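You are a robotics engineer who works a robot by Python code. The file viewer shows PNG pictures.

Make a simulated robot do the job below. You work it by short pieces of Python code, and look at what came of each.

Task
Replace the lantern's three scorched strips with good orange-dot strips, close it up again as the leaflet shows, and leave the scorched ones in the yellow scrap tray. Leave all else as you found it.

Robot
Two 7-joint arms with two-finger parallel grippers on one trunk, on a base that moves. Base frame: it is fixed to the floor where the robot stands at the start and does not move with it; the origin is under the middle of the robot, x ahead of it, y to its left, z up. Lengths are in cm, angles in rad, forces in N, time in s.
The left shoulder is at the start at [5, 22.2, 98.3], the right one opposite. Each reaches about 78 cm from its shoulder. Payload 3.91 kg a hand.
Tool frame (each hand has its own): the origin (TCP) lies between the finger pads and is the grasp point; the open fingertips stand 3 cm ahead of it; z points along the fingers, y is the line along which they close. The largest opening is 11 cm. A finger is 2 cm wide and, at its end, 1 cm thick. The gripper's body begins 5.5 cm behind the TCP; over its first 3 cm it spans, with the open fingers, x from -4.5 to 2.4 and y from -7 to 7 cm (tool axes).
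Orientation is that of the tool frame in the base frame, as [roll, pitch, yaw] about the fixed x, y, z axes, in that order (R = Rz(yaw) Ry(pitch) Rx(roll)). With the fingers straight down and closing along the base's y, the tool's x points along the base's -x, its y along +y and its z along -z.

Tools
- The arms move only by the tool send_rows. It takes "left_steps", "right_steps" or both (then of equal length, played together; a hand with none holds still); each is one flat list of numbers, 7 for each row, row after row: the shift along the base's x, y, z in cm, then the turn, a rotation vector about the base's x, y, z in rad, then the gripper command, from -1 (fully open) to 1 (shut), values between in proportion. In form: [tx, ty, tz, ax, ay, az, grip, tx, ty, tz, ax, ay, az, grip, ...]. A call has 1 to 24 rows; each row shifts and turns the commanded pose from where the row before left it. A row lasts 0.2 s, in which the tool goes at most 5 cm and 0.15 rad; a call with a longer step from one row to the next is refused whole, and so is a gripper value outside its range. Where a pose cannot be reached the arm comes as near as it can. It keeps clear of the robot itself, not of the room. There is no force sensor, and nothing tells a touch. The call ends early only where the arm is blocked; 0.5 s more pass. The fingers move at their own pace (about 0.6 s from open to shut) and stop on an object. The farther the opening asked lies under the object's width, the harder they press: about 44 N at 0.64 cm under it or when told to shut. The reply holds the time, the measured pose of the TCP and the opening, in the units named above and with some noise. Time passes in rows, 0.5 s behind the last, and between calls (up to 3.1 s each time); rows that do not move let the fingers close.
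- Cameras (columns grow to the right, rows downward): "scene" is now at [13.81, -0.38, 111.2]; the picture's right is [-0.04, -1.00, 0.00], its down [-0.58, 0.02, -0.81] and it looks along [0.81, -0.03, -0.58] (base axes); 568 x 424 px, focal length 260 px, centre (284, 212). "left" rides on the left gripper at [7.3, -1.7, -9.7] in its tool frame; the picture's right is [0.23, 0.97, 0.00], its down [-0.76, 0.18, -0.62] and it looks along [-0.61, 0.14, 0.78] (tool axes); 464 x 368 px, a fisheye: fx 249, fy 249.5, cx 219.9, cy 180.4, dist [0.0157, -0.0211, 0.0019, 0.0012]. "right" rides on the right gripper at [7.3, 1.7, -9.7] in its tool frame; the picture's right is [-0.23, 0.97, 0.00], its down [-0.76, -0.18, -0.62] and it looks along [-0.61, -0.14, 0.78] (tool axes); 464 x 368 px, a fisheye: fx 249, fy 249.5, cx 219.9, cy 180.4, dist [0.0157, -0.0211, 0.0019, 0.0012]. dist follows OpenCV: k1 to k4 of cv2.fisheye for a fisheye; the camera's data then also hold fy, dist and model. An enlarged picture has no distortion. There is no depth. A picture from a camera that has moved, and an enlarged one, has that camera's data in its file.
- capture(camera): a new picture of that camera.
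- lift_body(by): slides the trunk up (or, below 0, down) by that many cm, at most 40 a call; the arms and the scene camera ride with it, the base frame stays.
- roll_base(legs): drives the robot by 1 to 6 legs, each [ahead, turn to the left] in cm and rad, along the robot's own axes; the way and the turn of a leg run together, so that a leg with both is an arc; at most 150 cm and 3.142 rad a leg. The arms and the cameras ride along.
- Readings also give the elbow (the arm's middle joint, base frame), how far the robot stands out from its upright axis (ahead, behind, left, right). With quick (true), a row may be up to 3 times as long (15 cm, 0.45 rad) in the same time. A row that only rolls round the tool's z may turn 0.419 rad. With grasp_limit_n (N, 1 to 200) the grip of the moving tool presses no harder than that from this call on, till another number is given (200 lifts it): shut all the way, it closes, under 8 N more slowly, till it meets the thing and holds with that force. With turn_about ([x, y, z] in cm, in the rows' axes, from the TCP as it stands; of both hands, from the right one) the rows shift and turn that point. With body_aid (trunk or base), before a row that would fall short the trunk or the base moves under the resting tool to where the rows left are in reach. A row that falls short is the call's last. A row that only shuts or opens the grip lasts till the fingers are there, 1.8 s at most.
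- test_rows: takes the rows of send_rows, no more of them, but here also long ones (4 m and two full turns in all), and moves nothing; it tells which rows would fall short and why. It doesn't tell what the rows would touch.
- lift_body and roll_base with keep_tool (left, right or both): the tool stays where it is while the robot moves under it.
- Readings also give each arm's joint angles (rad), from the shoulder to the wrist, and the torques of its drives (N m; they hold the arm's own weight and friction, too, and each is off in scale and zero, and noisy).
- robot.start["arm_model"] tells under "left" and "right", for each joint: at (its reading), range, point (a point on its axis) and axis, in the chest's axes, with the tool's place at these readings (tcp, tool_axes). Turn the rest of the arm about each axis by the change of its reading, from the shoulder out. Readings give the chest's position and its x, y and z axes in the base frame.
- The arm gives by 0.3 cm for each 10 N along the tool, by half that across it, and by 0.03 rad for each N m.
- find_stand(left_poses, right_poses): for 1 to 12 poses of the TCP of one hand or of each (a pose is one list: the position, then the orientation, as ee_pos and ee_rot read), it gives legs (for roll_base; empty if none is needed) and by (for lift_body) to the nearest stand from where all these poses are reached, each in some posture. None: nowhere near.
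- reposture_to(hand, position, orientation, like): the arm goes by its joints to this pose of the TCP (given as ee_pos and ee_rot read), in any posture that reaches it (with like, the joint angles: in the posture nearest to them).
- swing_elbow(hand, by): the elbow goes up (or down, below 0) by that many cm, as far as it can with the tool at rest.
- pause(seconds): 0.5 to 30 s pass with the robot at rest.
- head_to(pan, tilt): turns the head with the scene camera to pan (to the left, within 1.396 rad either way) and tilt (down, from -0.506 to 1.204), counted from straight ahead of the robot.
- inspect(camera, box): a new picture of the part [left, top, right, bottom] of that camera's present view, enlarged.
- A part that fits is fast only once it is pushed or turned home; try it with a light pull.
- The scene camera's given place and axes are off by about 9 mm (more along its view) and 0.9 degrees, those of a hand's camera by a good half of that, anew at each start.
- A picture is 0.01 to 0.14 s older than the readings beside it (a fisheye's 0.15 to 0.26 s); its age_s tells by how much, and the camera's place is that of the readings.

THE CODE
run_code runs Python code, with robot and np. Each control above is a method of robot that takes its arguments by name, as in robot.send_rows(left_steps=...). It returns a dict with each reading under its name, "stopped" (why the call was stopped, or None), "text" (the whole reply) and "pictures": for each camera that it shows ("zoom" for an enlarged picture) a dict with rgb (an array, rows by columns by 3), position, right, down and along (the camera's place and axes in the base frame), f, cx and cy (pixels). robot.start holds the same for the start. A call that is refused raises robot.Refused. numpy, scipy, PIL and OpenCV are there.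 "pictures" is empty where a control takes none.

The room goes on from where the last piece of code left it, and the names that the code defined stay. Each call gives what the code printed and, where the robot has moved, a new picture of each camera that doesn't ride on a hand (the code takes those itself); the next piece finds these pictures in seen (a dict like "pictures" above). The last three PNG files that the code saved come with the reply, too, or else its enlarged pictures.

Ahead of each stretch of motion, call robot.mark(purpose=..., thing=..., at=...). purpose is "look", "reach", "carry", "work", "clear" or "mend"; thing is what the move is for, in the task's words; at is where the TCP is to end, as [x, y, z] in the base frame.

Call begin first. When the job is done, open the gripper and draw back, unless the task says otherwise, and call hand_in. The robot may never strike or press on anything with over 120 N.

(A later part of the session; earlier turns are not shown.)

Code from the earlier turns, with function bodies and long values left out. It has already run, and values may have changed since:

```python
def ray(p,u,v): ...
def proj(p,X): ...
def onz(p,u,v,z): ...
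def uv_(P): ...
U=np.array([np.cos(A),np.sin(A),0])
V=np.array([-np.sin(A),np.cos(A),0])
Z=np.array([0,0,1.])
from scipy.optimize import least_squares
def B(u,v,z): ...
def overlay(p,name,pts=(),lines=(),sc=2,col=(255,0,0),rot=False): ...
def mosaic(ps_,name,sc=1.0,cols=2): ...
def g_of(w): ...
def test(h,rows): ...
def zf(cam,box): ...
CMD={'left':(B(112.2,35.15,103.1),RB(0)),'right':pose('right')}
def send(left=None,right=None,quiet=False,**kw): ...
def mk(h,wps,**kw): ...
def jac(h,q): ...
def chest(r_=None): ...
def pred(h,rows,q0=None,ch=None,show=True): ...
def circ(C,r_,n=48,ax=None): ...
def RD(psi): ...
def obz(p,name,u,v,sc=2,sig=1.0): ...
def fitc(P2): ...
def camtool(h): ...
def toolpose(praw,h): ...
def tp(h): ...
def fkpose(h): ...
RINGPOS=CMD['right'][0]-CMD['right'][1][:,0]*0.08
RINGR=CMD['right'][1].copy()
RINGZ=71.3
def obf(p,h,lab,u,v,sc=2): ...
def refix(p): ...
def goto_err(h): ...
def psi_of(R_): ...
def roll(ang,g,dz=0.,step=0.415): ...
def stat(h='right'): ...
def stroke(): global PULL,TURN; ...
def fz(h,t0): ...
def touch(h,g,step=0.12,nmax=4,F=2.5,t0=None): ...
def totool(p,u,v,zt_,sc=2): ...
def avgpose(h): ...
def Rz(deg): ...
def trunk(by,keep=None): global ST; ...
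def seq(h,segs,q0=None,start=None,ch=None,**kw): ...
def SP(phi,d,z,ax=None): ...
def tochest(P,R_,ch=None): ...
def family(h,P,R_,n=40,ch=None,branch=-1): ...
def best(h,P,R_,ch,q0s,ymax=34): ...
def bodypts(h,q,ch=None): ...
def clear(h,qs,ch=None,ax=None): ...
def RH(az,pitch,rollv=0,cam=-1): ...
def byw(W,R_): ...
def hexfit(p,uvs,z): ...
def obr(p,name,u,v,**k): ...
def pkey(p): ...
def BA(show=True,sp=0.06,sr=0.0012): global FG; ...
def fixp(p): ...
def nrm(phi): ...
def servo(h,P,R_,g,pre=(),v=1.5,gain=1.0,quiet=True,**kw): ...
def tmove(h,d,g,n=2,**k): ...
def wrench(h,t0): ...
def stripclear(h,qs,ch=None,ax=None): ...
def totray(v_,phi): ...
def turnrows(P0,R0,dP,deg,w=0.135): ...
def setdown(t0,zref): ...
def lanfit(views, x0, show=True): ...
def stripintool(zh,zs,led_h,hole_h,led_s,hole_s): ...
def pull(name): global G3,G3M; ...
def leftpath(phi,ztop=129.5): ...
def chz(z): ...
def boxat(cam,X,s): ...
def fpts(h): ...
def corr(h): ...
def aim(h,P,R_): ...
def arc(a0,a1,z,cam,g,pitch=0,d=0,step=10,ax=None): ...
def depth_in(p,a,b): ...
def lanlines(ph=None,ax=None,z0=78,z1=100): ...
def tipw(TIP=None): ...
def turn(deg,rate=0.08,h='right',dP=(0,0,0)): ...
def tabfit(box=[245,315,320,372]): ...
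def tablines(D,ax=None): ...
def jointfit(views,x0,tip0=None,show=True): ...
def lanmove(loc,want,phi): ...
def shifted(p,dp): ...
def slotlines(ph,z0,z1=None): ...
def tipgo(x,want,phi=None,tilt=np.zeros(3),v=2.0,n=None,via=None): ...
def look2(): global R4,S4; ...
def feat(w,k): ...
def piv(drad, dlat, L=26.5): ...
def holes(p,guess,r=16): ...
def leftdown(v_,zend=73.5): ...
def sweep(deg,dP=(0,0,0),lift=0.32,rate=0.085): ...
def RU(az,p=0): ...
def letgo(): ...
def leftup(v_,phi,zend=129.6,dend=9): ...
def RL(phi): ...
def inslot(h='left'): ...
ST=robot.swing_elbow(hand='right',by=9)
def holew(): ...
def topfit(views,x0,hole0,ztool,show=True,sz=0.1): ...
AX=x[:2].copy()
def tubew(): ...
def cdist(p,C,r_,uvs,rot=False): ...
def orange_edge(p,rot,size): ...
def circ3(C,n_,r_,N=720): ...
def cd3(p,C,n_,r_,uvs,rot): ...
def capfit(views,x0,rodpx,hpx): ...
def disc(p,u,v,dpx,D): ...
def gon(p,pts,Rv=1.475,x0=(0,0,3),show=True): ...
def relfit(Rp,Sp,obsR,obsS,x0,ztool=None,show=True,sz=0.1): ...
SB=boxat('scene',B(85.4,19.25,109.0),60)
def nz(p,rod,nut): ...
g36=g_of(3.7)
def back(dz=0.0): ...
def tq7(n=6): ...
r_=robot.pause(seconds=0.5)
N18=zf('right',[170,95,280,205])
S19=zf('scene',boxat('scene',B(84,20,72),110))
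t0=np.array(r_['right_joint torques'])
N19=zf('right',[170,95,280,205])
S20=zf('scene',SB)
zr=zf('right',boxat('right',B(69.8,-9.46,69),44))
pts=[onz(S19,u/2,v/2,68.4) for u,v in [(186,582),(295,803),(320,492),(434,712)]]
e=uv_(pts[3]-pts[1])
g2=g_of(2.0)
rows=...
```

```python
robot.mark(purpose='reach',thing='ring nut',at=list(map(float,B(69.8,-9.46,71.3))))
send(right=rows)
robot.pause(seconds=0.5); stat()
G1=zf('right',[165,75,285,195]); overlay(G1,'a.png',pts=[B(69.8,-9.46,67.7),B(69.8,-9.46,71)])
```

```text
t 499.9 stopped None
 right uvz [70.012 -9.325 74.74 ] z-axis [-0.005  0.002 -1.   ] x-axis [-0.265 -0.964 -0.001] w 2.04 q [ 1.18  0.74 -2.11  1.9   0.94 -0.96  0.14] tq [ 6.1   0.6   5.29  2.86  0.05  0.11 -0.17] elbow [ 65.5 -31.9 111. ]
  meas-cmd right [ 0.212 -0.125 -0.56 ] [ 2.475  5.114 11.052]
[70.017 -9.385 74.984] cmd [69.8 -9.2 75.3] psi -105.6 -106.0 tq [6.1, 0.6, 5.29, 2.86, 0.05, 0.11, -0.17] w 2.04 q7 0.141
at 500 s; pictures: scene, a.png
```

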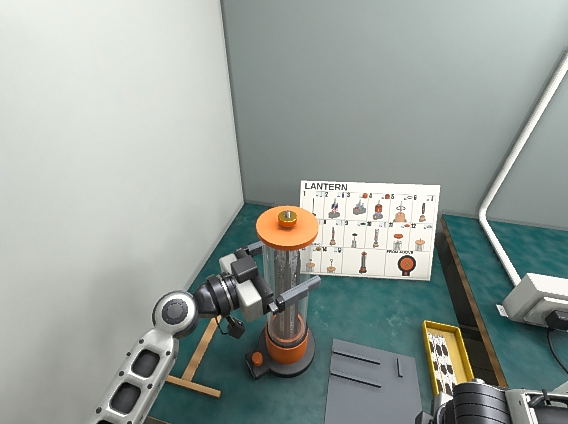

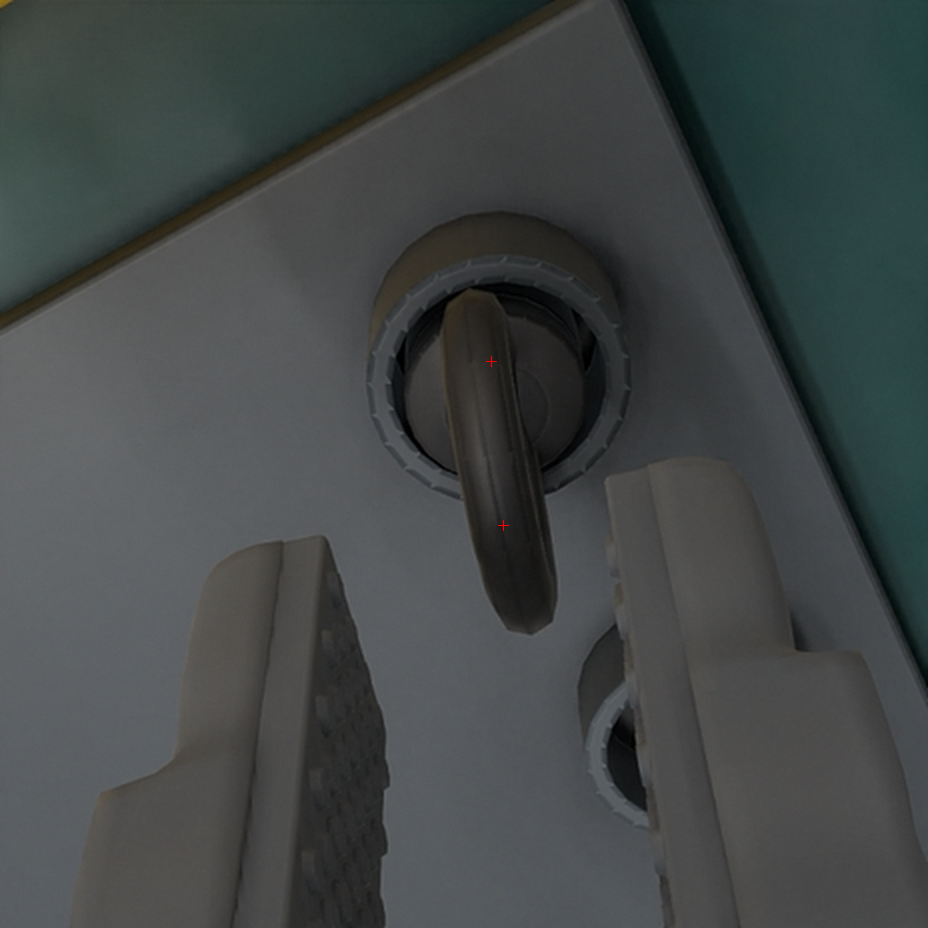

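```python
P_,R_=toolpose(G1['raw'],'right')
for nm,u,v,zz in [('cup',499,377,67.6),('cup',499,377,67.9),('barrel',495,398,68.0),('barrel',495,398,68.2),('ringA',472,289,68.7),('ringB',530,634,70.3)]:
    t=totool(G1,u,v,P_[2]-zz); print(nm,np.round(t,3),uv_(P_+R_@t))
for D in (1.7,1.8): print(D,disc(G1,495,398,180,D))
for D in (2.5,2.6): print(D,disc(G1,499,377,265,D))
def bright(p,name,k=2.2,**kw):
    q=dict(p); q['rgb']=np.clip(np.asarray(p['rgb']).astype(float)*k,0,255); overlay(q,name,**kw)
bright(G1,'a.png')
for k in ('z3','z4','z5'): print(k,globals()[k]['cam'],uv_(globals()[k]['position']))
```

```text
cup [-0.076  0.2    7.384] [69.822 -9.24  67.601]
cup [0.059 0.218 7.084] [69.769 -9.366 67.901]
barrel [-0.103  0.142  6.984] [69.887 -9.231 68.001]
barrel [-0.011  0.155  6.784] [69.849 -9.317 68.201]
ringA [1.307 0.2   6.284] [ 69.452 -10.575  68.699]
ringB [-1.418  0.136  4.684] [70.254 -7.971 70.303]
1.7 (array([69.758, -9.528, 68.692]), array([0.217, 0.188, 6.293]), array([70.017, -9.385, 74.984]))
1.8 (array([69.929, -9.132, 67.772]), array([-0.209,  0.126,  7.213]), array([70.017, -9.385, 74.984]))
2.5 (array([69.647, -9.653, 68.586]), array([0.368, 0.26 , 6.398]), array([70.017, -9.385, 74.984]))
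2.6 (array([69.759, -9.389, 67.957]), array([0.084, 0.222, 7.028]), array([70.017, -9.385, 74.984]))
z3 scene [ 54.176  11.944 134.656]
z4 right [ 90.347  23.665 126.813]
z5 right [75.581 13.925 95.034]
at 500 s; pictures: a.png
```

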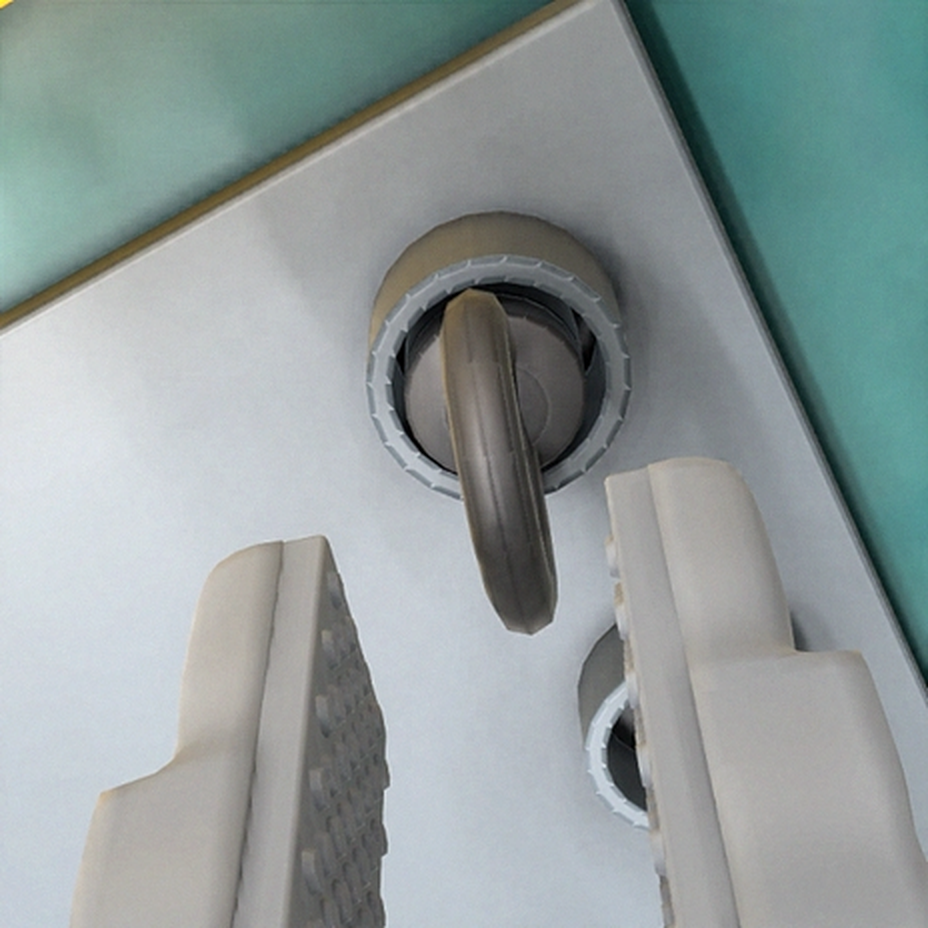

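```python
d=CMD['right'][1]@np.array([-0.08,0.15,3.55])
send(right=[[*(d*0.5),0,0,0,g_of(1.8)],[*(d*0.35),0,0,0,g_of(1.6)],[*(d*0.15),0,0,0,g_of(1.6)]],quiet=True)
robot.pause(seconds=0.5); stat()
G2=zf('right',[165,95,285,215]); bright(G2,'a.png',k=2.0)
```

```text
[69.928 -9.201 71.548] cmd [69.678 -9.082 71.75 ] psi -105.6 -106.0 tq [6.07, 0.35, 5.16, 3.08, 0.04, 0.04, -0.15] w 1.64 q7 0.136
at 502 s; pictures: scene, a.png
```

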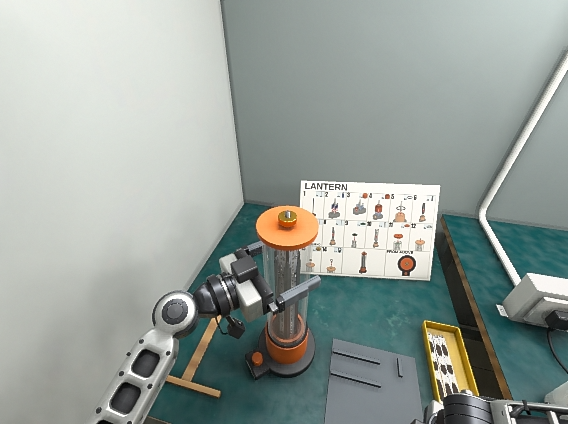

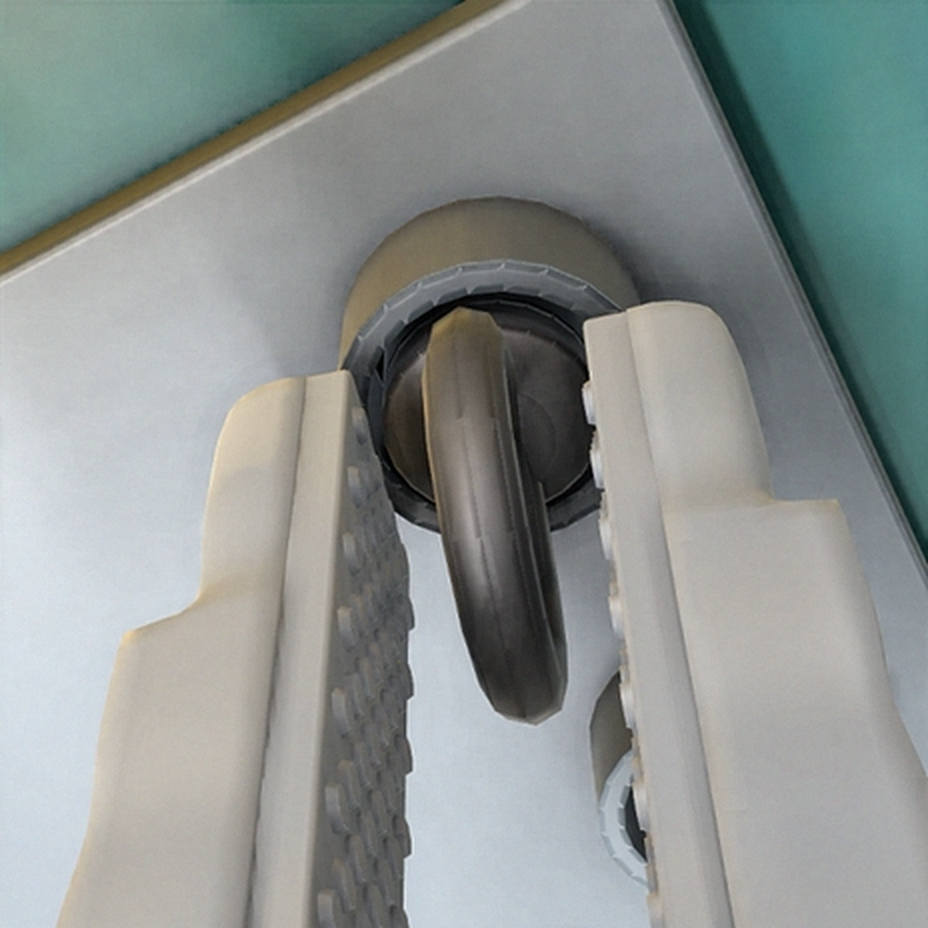

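```python
def tray(p,u,v):
    P_,R_=toolpose(p['raw'],p['cam']); o,d=ray(p,u/2,v/2); return R_.T@(o-P_),R_.T@d/np.linalg.norm(d)
def tri2(p1,a,p2,b,dt):
    o1,d1=tray(p1,*a); o2,d2=tray(p2,*b); o1=o1-dt
    t=np.linalg.lstsq(np.c_[d1,-d2],o2-o1,rcond=None)[0]; return np.round((o1+t[0]*d1+o2+t[1]*d2)/2,3)
for zz in (3.3,3.45,3.6): print(zz,np.round(totool(G2,494,415,zz),3))
print('tri',tri2(G1,(495,398),G2,(494,415),np.array([-0.08,0.15,3.55])),tri2(G1,(499,377),G2,(496,397),np.array([-0.08,0.15,3.55])))
print(disc(G2,494,415,222,1.8))
# ring silhouette: circle in the tool xz plane tangent to both rays
def ringfit(p,a,b,Rr):
    o,d1=tray(p,*a); _,d2=tray(p,*b); o=o[[0,2]]; d1=d1[[0,2]]/np.linalg.norm(d1[[0,2]]); d2=d2[[0,2]]/np.linalg.norm(d2[[0,2]])
    m=(d1+d2)/np.linalg.norm(d1+d2); h=np.arccos(d1@m); return np.round(o+m*Rr/np.sin(h),3)
for Rr in (1.5,1.55,1.6): print(Rr,ringfit(G1,(472,289),(530,634),Rr),ringfit(G2,(462,307),(530,725),Rr))
```

```text
3.3 [0.092 0.05  3.3  ]
3.45 [0.005 0.036 3.45 ]
3.6 [-0.083  0.022  3.6  ]
tri [-0.206 -0.016  3.82 ] [0.209 0.085 3.375]
(array([69.883, -9.184, 68.086]), array([-0.002,  0.035,  3.462]), array([69.928, -9.201, 71.548]))
1.5 [0.273 4.815] [0.31  1.498]
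1.55 [0.034 5.288] [0.072 1.859]
1.6 [-0.206  5.76 ] [-0.167  2.221]
at 502 s; pictures: none, as the robot has not moved
```

```python
send(right=[[0,0,0,0,0,0,1]],quiet=True,grasp_limit_n=35)
stat()
if 0.35<ST['right_grip_width']<0.8:
    robot.mark(purpose='carry',thing='ring nut',at=list(map(float,B(85.38,19.5,113.4))))
    c=uv_(CMD['right'][0])
    rows=mk('right',[(B(c[0],c[1],73.5),None,1),(B(c[0],c[1],79),None,1),(B(76,-2,104),None,1),(B(82.5,9,117),None,1),(B(85.38,19.5,117),None,1),(B(85.38,19.5,115.5),None,1)],v=3.8)
    print(len(rows),test('right',rows)); pred('right',rows)
    send(right=rows)
    robot.pause(seconds=0.5); stat()
    G3=zf('right',[170,80,280,190]); bright(G3,'a.png',k=1.2)
    S21=zf('scene',boxat('scene',B(85.4,19.25,110.3),60)); overlay(S21,'b.png')
```

```text
[69.933 -9.204 71.527] cmd [69.678 -9.082 71.75 ] psi -105.6 -106.0 tq [6.24, 1.07, 5.47, 2.82, 0.1, 0.05, -0.1] w 0.53 q7 0.136
19 every row is in reach
right rows 19: q end [ 1.89 -0.18 -1.59  0.94  1.88 -1.69 -0.16] margin 0.21 (j2) maxdq 0.20 elbow v -33.2..-5.5 z>=110.2 end [ 71.8  -5.8 130. ] wrist v<=19.3 err 0.00
t 506.8 stopped None
 right uvz [ 85.647  19.288 115.03 ] z-axis [-0.003  0.002 -1.   ] x-axis [-0.267 -0.964 -0.001] w 0.53 q [ 1.9  -0.18 -1.6   0.94  1.89 -1.69 -0.16] tq [ 8.85  2.04  6.88 -0.72  0.08  0.07 -0.01] elbow [ 72.   -5.8 130. ]
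  meas-cmd right [ 0.267 -0.212 -0.47 ] [1.937 3.187 9.051]
[ 85.564  19.284 115.184] cmd [ 85.38  19.5  115.5 ] psi -105.8 -106.0 tq [8.85, 2.04, 6.88, -0.72, 0.08, 0.07, -0.01] w 0.53 q7 -0.162
at 507 s; pictures: scene, a.png, b.png
```

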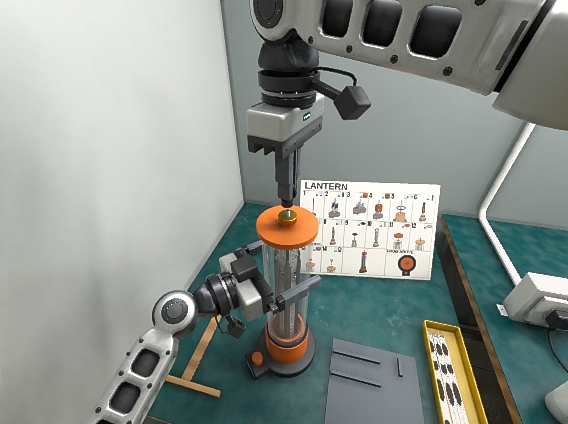

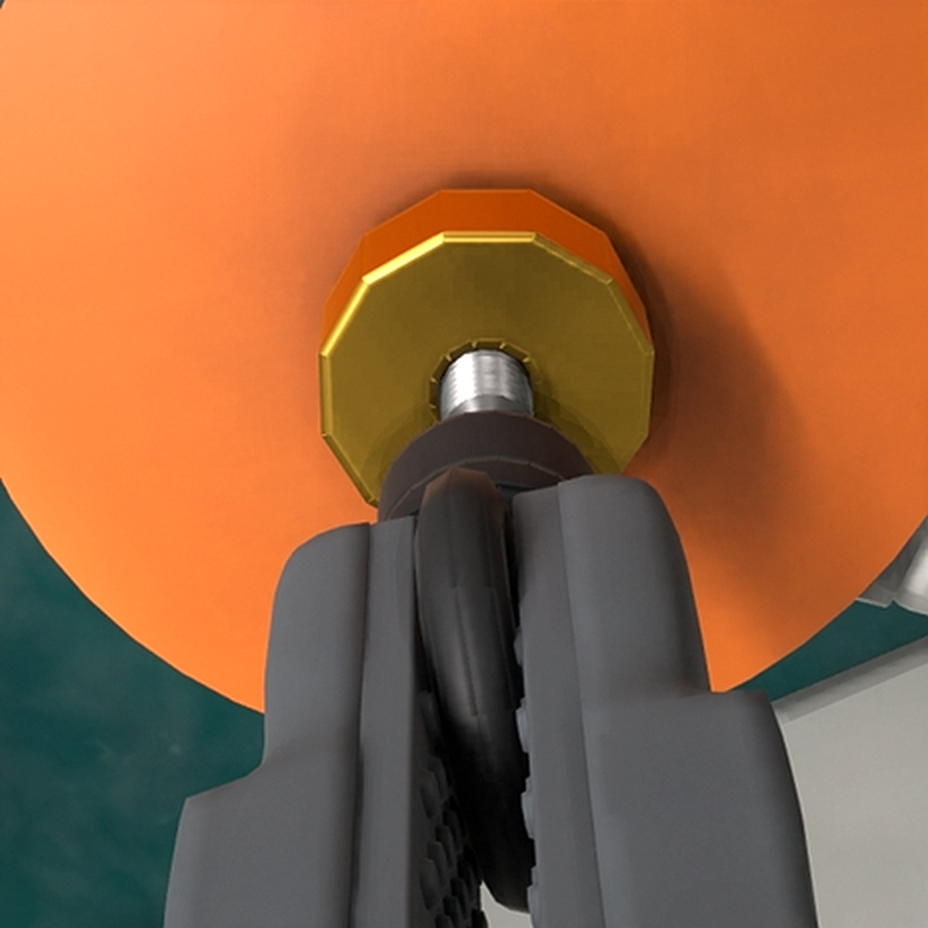

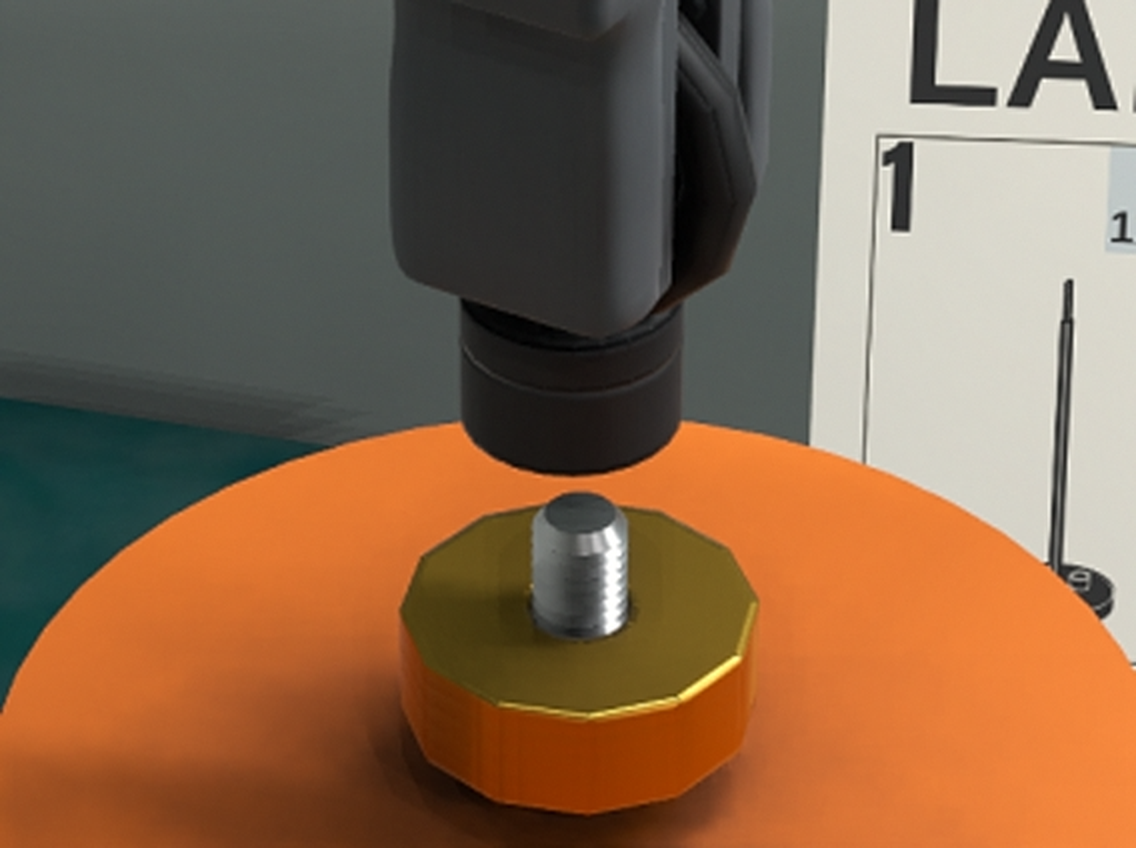

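```python
def rimfit(Rp,Sp,rimR,rimS,obsR,obsS,x0,Rb=0.9,zt=4.85):
    pts={'rod':B(AX[0],AX[1],109.5),'nut':B(AX[0],AX[1],108.55)}
    def f(x):
        C=B(*x[:3]); r=[]
        for p,rim,obs,dp in ((Rp,rimR,obsR,x[3:6]),(Sp,rimS,obsS,x[6:9])):
            for u,v in rim:
                X=onz(p,u/2,v/2,C[2]-dp[2])+dp; r.append((np.linalg.norm((X-C)[:2])-x[9])/0.025)
            for k,a in obs.items():
                X=pts[k]; r+=list((proj(p,X-dp)*2-a)/2/p['f']*np.linalg.norm(X-p['position'])/0.012)
            r+=list(dp/0.2)
        P_,R_=toolpose(Rp['raw'],'right'); r.append(((R_.T@(C-x[3:6]-P_))[2]-zt)/0.25); r.append((x[9]-Rb)/0.03)
        return np.array(r)
    s=least_squares(f,[*x0,0,0,0,0,0,0,Rb]); x=s.x; cov=np.linalg.inv(s.jac.T@s.jac); P_,R_=toolpose(Rp['raw'],'right')
    print('part-rod',np.round(x[:3]-[AX[0],AX[1],109.5],3),'sd',np.sqrt(np.diag(cov)[:3]).round(3),'R',x[9].round(3),'shiftR',uv_(x[3:6]),'shiftS',uv_(x[6:9]),'max',np.abs(s.fun).max().round(1),'in tool',np.round(R_.T@(B(*x[:3])-x[3:6]-P_),3))
    C=B(*x[:3]); overlay(Rp,'a.png',lines=[circ(C-x[3:6],x[9]),circ(pts['nut']-x[3:6],1.45)],col=(0,255,0)); overlay(Sp,'b.png',lines=[circ(C-x[6:9],x[9]),circ(pts['nut']-x[6:9],1.45)],col=(0,255,0))
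    return x
x=rimfit(G3,S21,[(384,485),(400,456),(430,429),(460,415),(490,411),(520,415),(550,428),(580,455),(590,470)],[(462,415),(470,441),(500,462),(540,473),(572,476),(610,472),(650,458),(675,436),(681,412)],{'nut':(486,388)},{'rod':(580,513),'nut':(579,606)},[85.35,19.3,110.4])
```

```text
part-rod [0.113 0.131 0.919] sd [0.021 0.014 0.023] R 0.876 shiftR [-0.165  0.008  0.022] shiftS [-0.042  0.065 -0.088] max 1.5 in tool [-0.117 -0.013  4.787]
at 507 s; pictures: a.png, b.png
```

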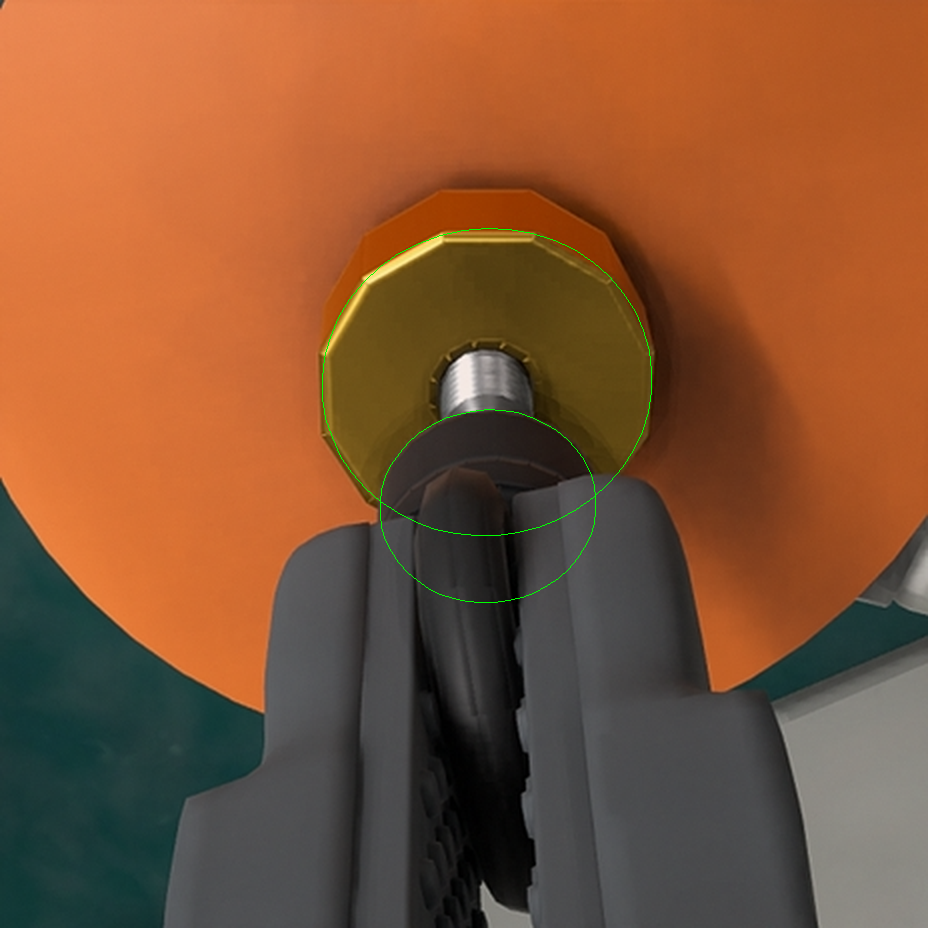

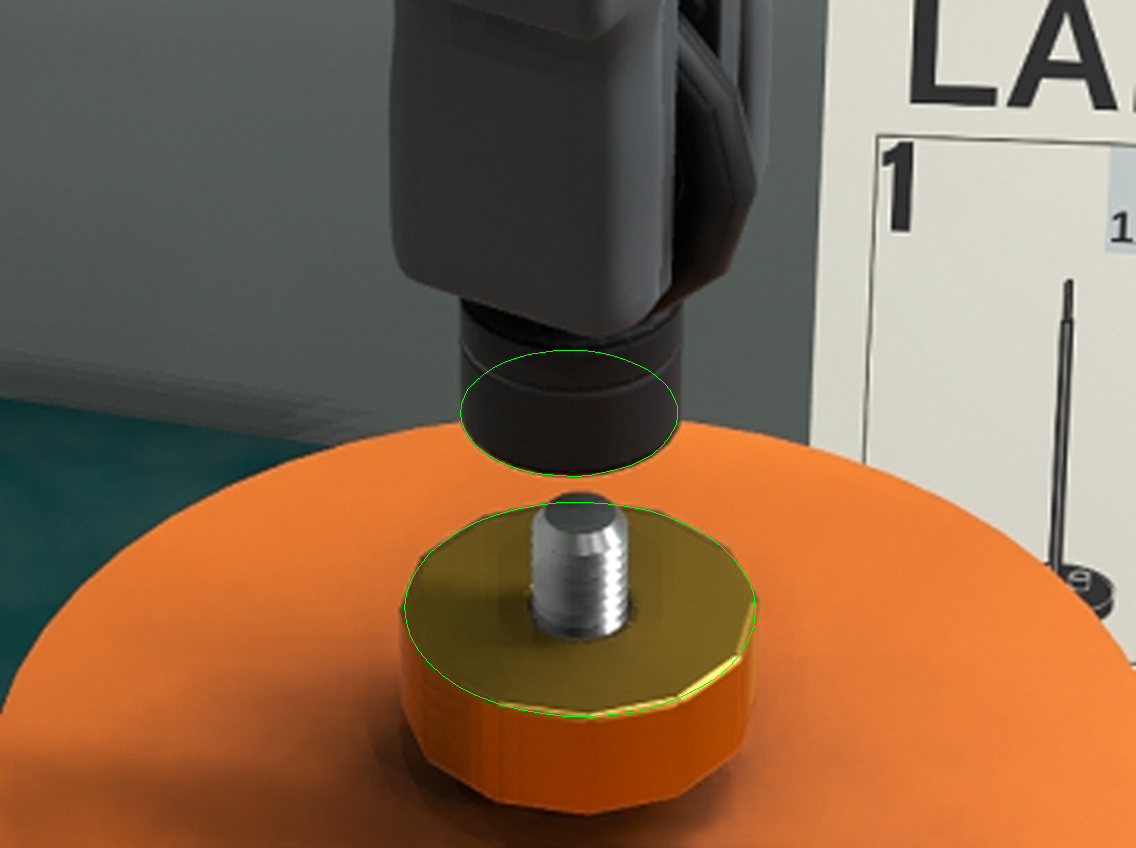

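```python
t0=np.array(ST['right_joint torques']); Z0=CMD['right'][0][2]
d=-U*0.11-V*0.12
send(right=[[*(d-Z*0.45),0,0,0,1],[*(-Z*0.4),0,0,0,1],[*(-Z*0.3),0,0,0,1]],quiet=True)
stat(); print(fz('right',t0), wrench('right',t0))
robot.pause(seconds=0.5)
G4=zf('right',[170,80,280,190]); bright(G4,'a.png',k=1.2)
S22=zf('scene',boxat('scene',B(85.4,19.25,110.3),60)); overlay(S22,'b.png')
```

```text
[ 85.404  19.062 114.019] cmd [ 85.27  19.38 114.35] psi -105.7 -106.0 tq [8.79, 1.26, 6.77, -1.18, 0.12, -0.06, -0.12] w 0.53 q7 -0.143
0.12960427289251533 [-0.513 -0.234 -0.025]
at 509 s; pictures: scene, a.png, b.png
```

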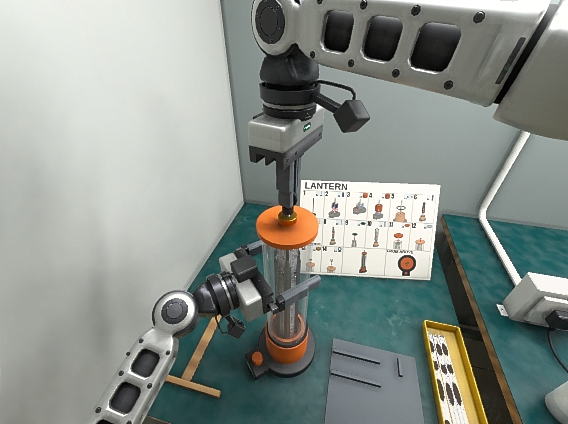

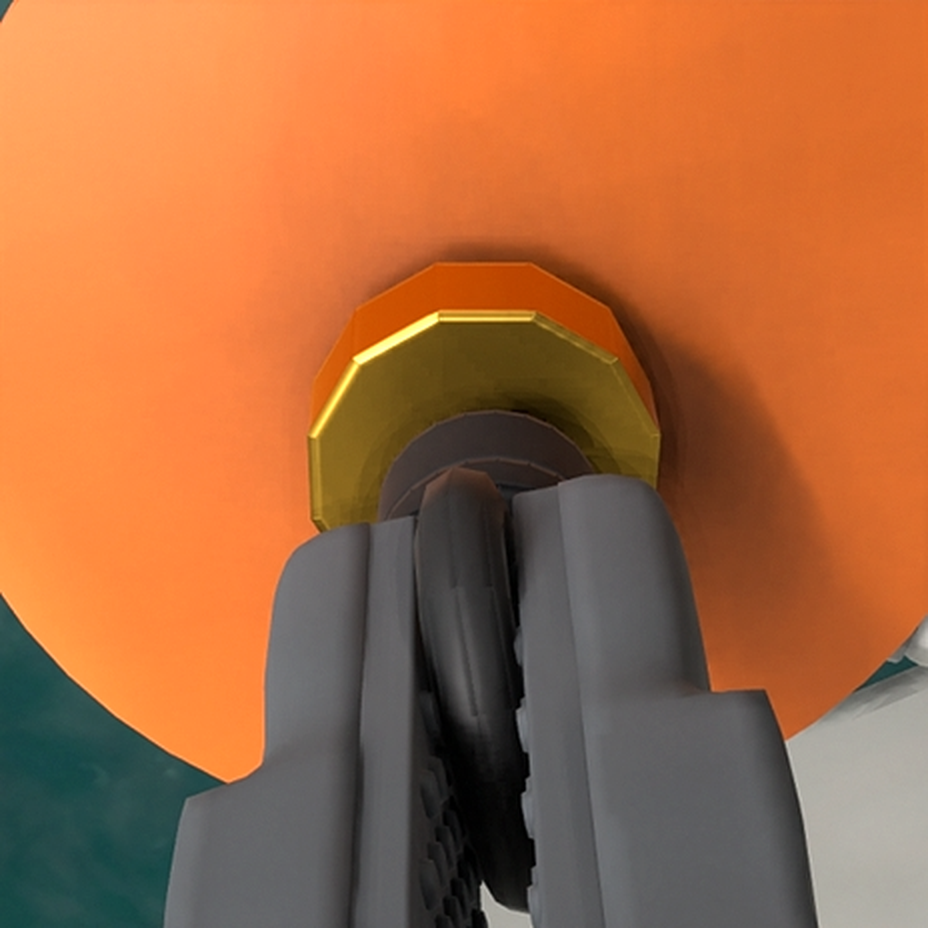

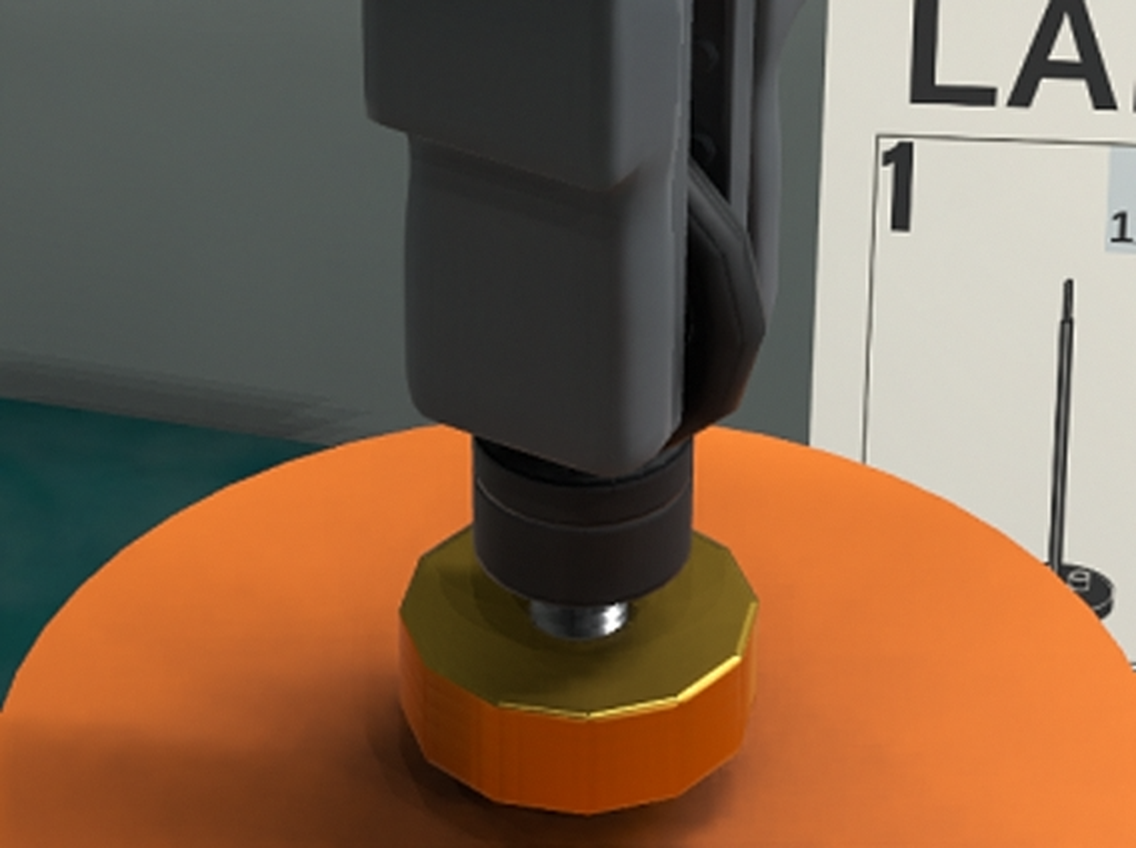

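```python
robot.mark(purpose='work',thing='ring nut',at=list(map(float,B(85.27,19.38,113.3))))
touch('right',1,step=0.28,nmax=4,F=3.0,t0=t0)
stat(); print(wrench('right',t0))
robot.pause(seconds=0.5)
SB2=boxat('scene',B(85.4,19.25,110.3),60)
S23=zf('scene',SB2); overlay(S23,'b.png')
```

```text
z 113.8 cmd 114.07 F 0.8
z 113.56 cmd 113.79 F 2.5
z 113.52 cmd 113.51 F 8.0
[ 85.482  19.037 113.516] cmd [ 85.27  19.38 113.51] psi -105.8 -106.0 tq [6.26, 0.61, 4.16, 0.24, 0.25, -0.16, 0.01] w 0.53 q7 -0.133
[-1.057 -1.045 -7.63 ]
at 511 s; pictures: scene, b.png
```

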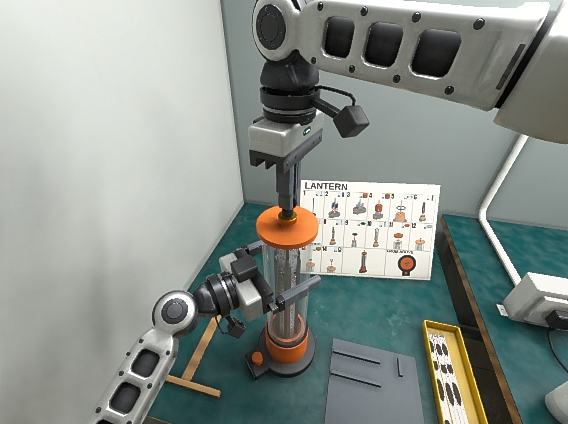

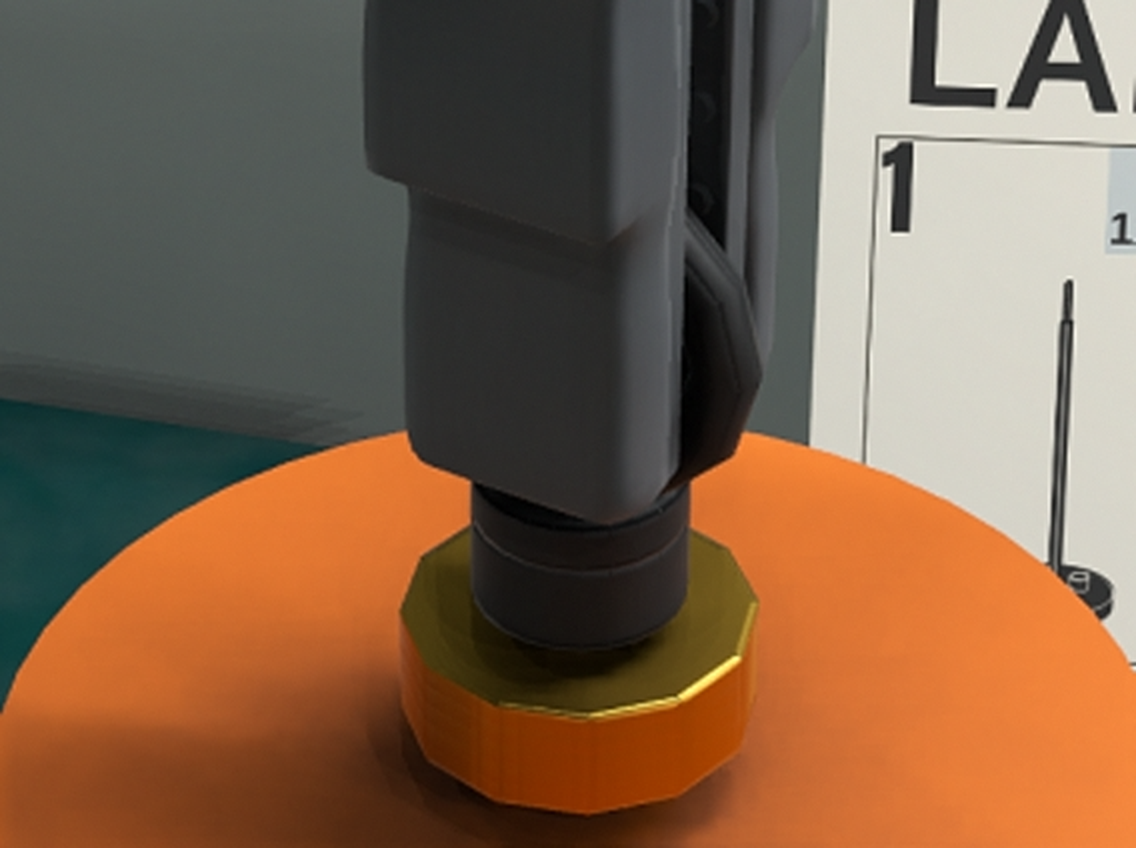

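```python
send(right=roll(-np.radians(27.5),1,-0.02,step=0.17),quiet=True); stat(); print(wrench('right',t0))
r_=robot.pause(seconds=0.5); print(r_['right_joint torques'])
S24=zf('scene',SB2); overlay(S24,'b.png')
G5=zf('right',[170,80,280,190]); bright(G5,'a.png',k=1.2)
```

```text
[ 85.391  19.211 113.589] cmd [ 85.27  19.38 113.49] psi -133.2 -133.5 tq [7.02, 0.97, 3.81, -0.63, 0.16, -0.04, -0.14] w 0.53 q7 0.339
[-0.457  0.541 -6.344]
[7.03, 0.77, 4.0, 0.1, 0.16, -0.09, -0.1]
at 512 s; pictures: scene, b.png, a.png
```

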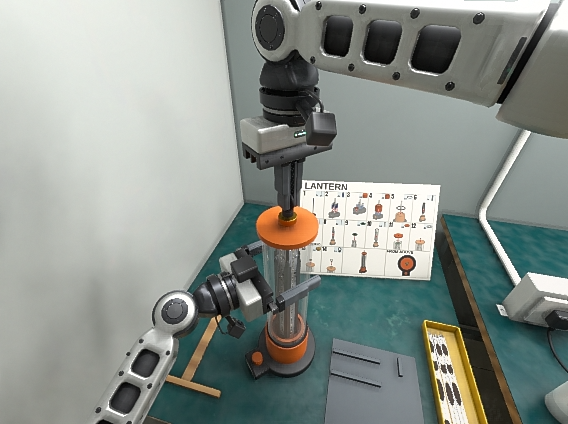

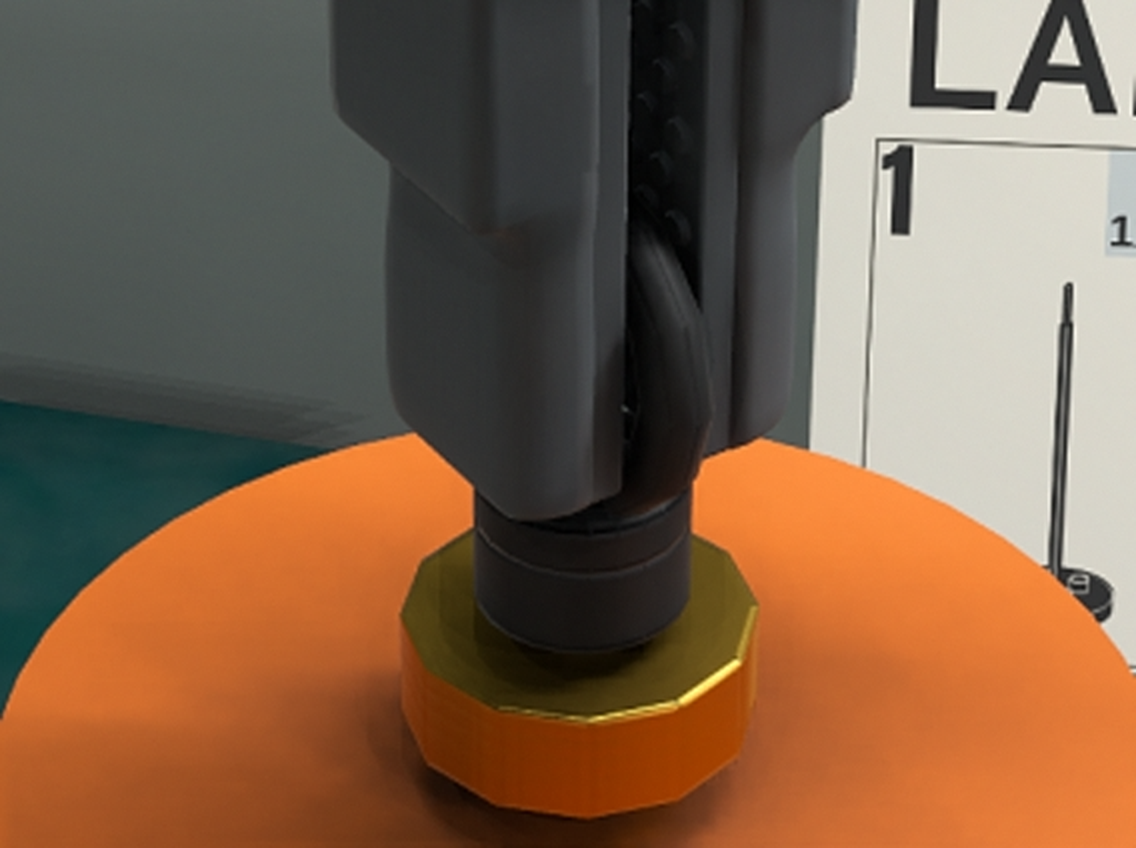

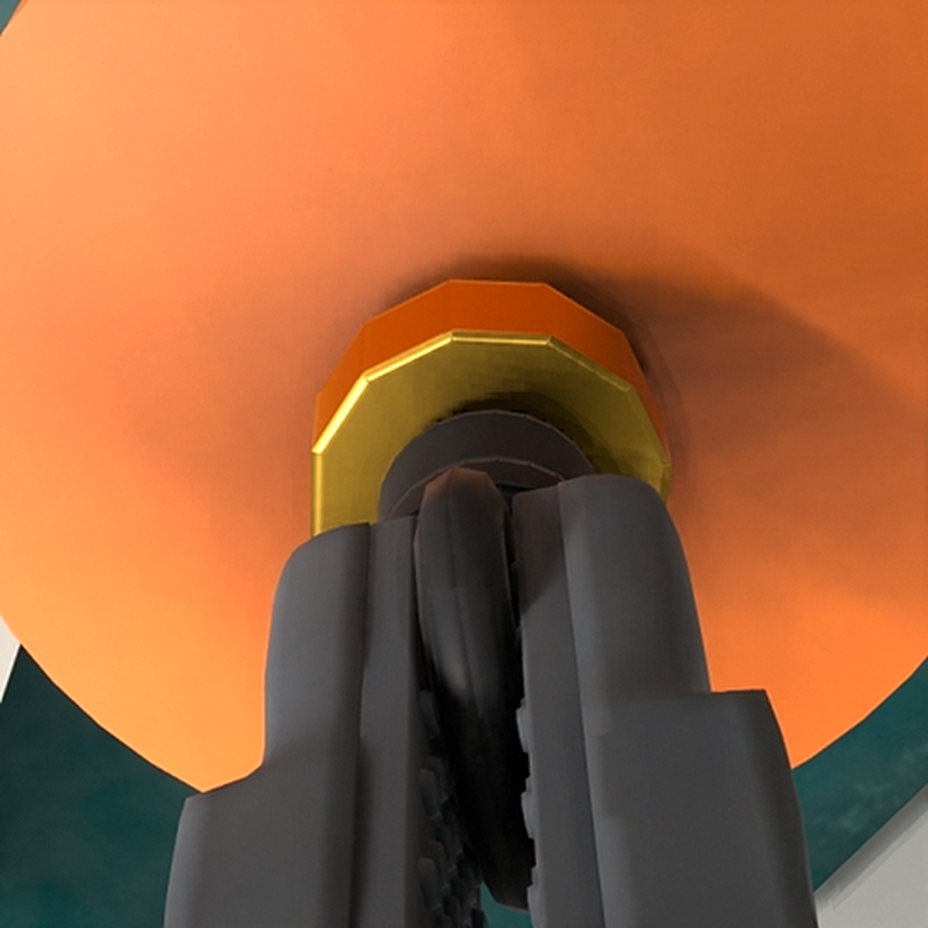

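```python
c=[]
for k,v in list(globals().items()):
    if isinstance(v,dict) and 'rgb' in v: c.append((k,v))
    elif isinstance(v,(list,tuple)) and len(v)<30:
        for i,w_ in enumerate(v):
            if isinstance(w_,dict) and 'rgb' in w_: c.append((f'{k}[{i}]',w_))
print([k for k,_ in c])
mosaic([v for k,v in c[:12]],'a.png',sc=0.66,cols=4)
mosaic([v for k,v in c[12:24]],'b.png',sc=0.66,cols=4)
mosaic([v for k,v in c[24:36]],'c.png',sc=0.66,cols=4)
```

```text
['r', 'pl', 'pb', 'pc', 'pr', 'ps', 'pe', 'p3', 'p4', 'p5', 'ps0', 'p', 's', 'p6', 'pS1', 'pS1a', 'pS1b', 'pL1', 'pS2', 'pS2a', 'pS2b', 'pL2', 'pa_', 'pb_', 'pc_', 'pR2', 'pd_', 'pe_', 'q1', 'q2', 'q3', 'q4', 'q5', 'q6', 'pHome', 'R1', 'z3', 'z4', 'z5', 'fq1', 'fS', 'N2', 'NUTREF', 'NUTDOWN', 'fe', 'WREF', 'WDOWN', 'CAPREF', 'CAPDOWN', 'TUBEREF', 'TUBEPIC', 'BREF', 'STRIPTOP', 'f4', 'fR2', 'z', 'BDOWN', 'PULLREF', 'G3', 'MOUTH', 'LA', 'LA1', 'SA1', 'LA2', 'LB1', 'RB1', 'SB1', 'LB2', 's2', 'LC', 'SC', 'LD', 'LE', 'SE', 'LF', 'R2', 'S2', 'S3', 'RC', 'S2s', 'R2s', 'S4', 'R4', 'Rprev', 'LG', 'pl_', 'S5', 'zc', 'BH', 'TUBE0', 'CH0', 'l', 'RZ', 'zw', 'W1', 'W2', 'W3', 'W4', 'W5', 'S6', 'W6', 'S7', 'zn', 'N1', 'N3', 'N4', 'S8', 'N5', 'S9', 'N6', 'S10', 'N7', 'S11', 'N8', 'S12', 'N9', 'S13', 'N10', 'N11', 'L0', 'N12', 'S14', 'N13', 'N14', 'S15', 'N15', 'S16', 'N16', 'S17', 'za', 'zb', 'N17', 'S18', 'N18', 'S19', 'N19', 'S20', 'zr', 'G1', 'G2', 'S21', 'G4', 'S22', 'S23', 'S24', 'G5']
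cell 374 306 [(464, 368), (464, 368), (568, 424), (568, 424), (464, 368), (568, 424), (464, 464), (568, 424), (568, 424), (568, 424), (568, 424), (568, 424)]
cell 374 306 [(568, 424), (568, 424), (568, 424), (568, 424), (568, 424), (464, 368), (568, 424), (568, 424), (568, 424), (464, 368), (464, 464), (464, 464)]
cell 374 306 [(568, 424), (464, 368), (568, 424), (568, 424), (464, 464), (464, 464), (464, 464), (464, 464), (464, 464), (464, 464), (568, 424), (464, 368)]
at 512 s; pictures: a.png, b.png, c.png
```

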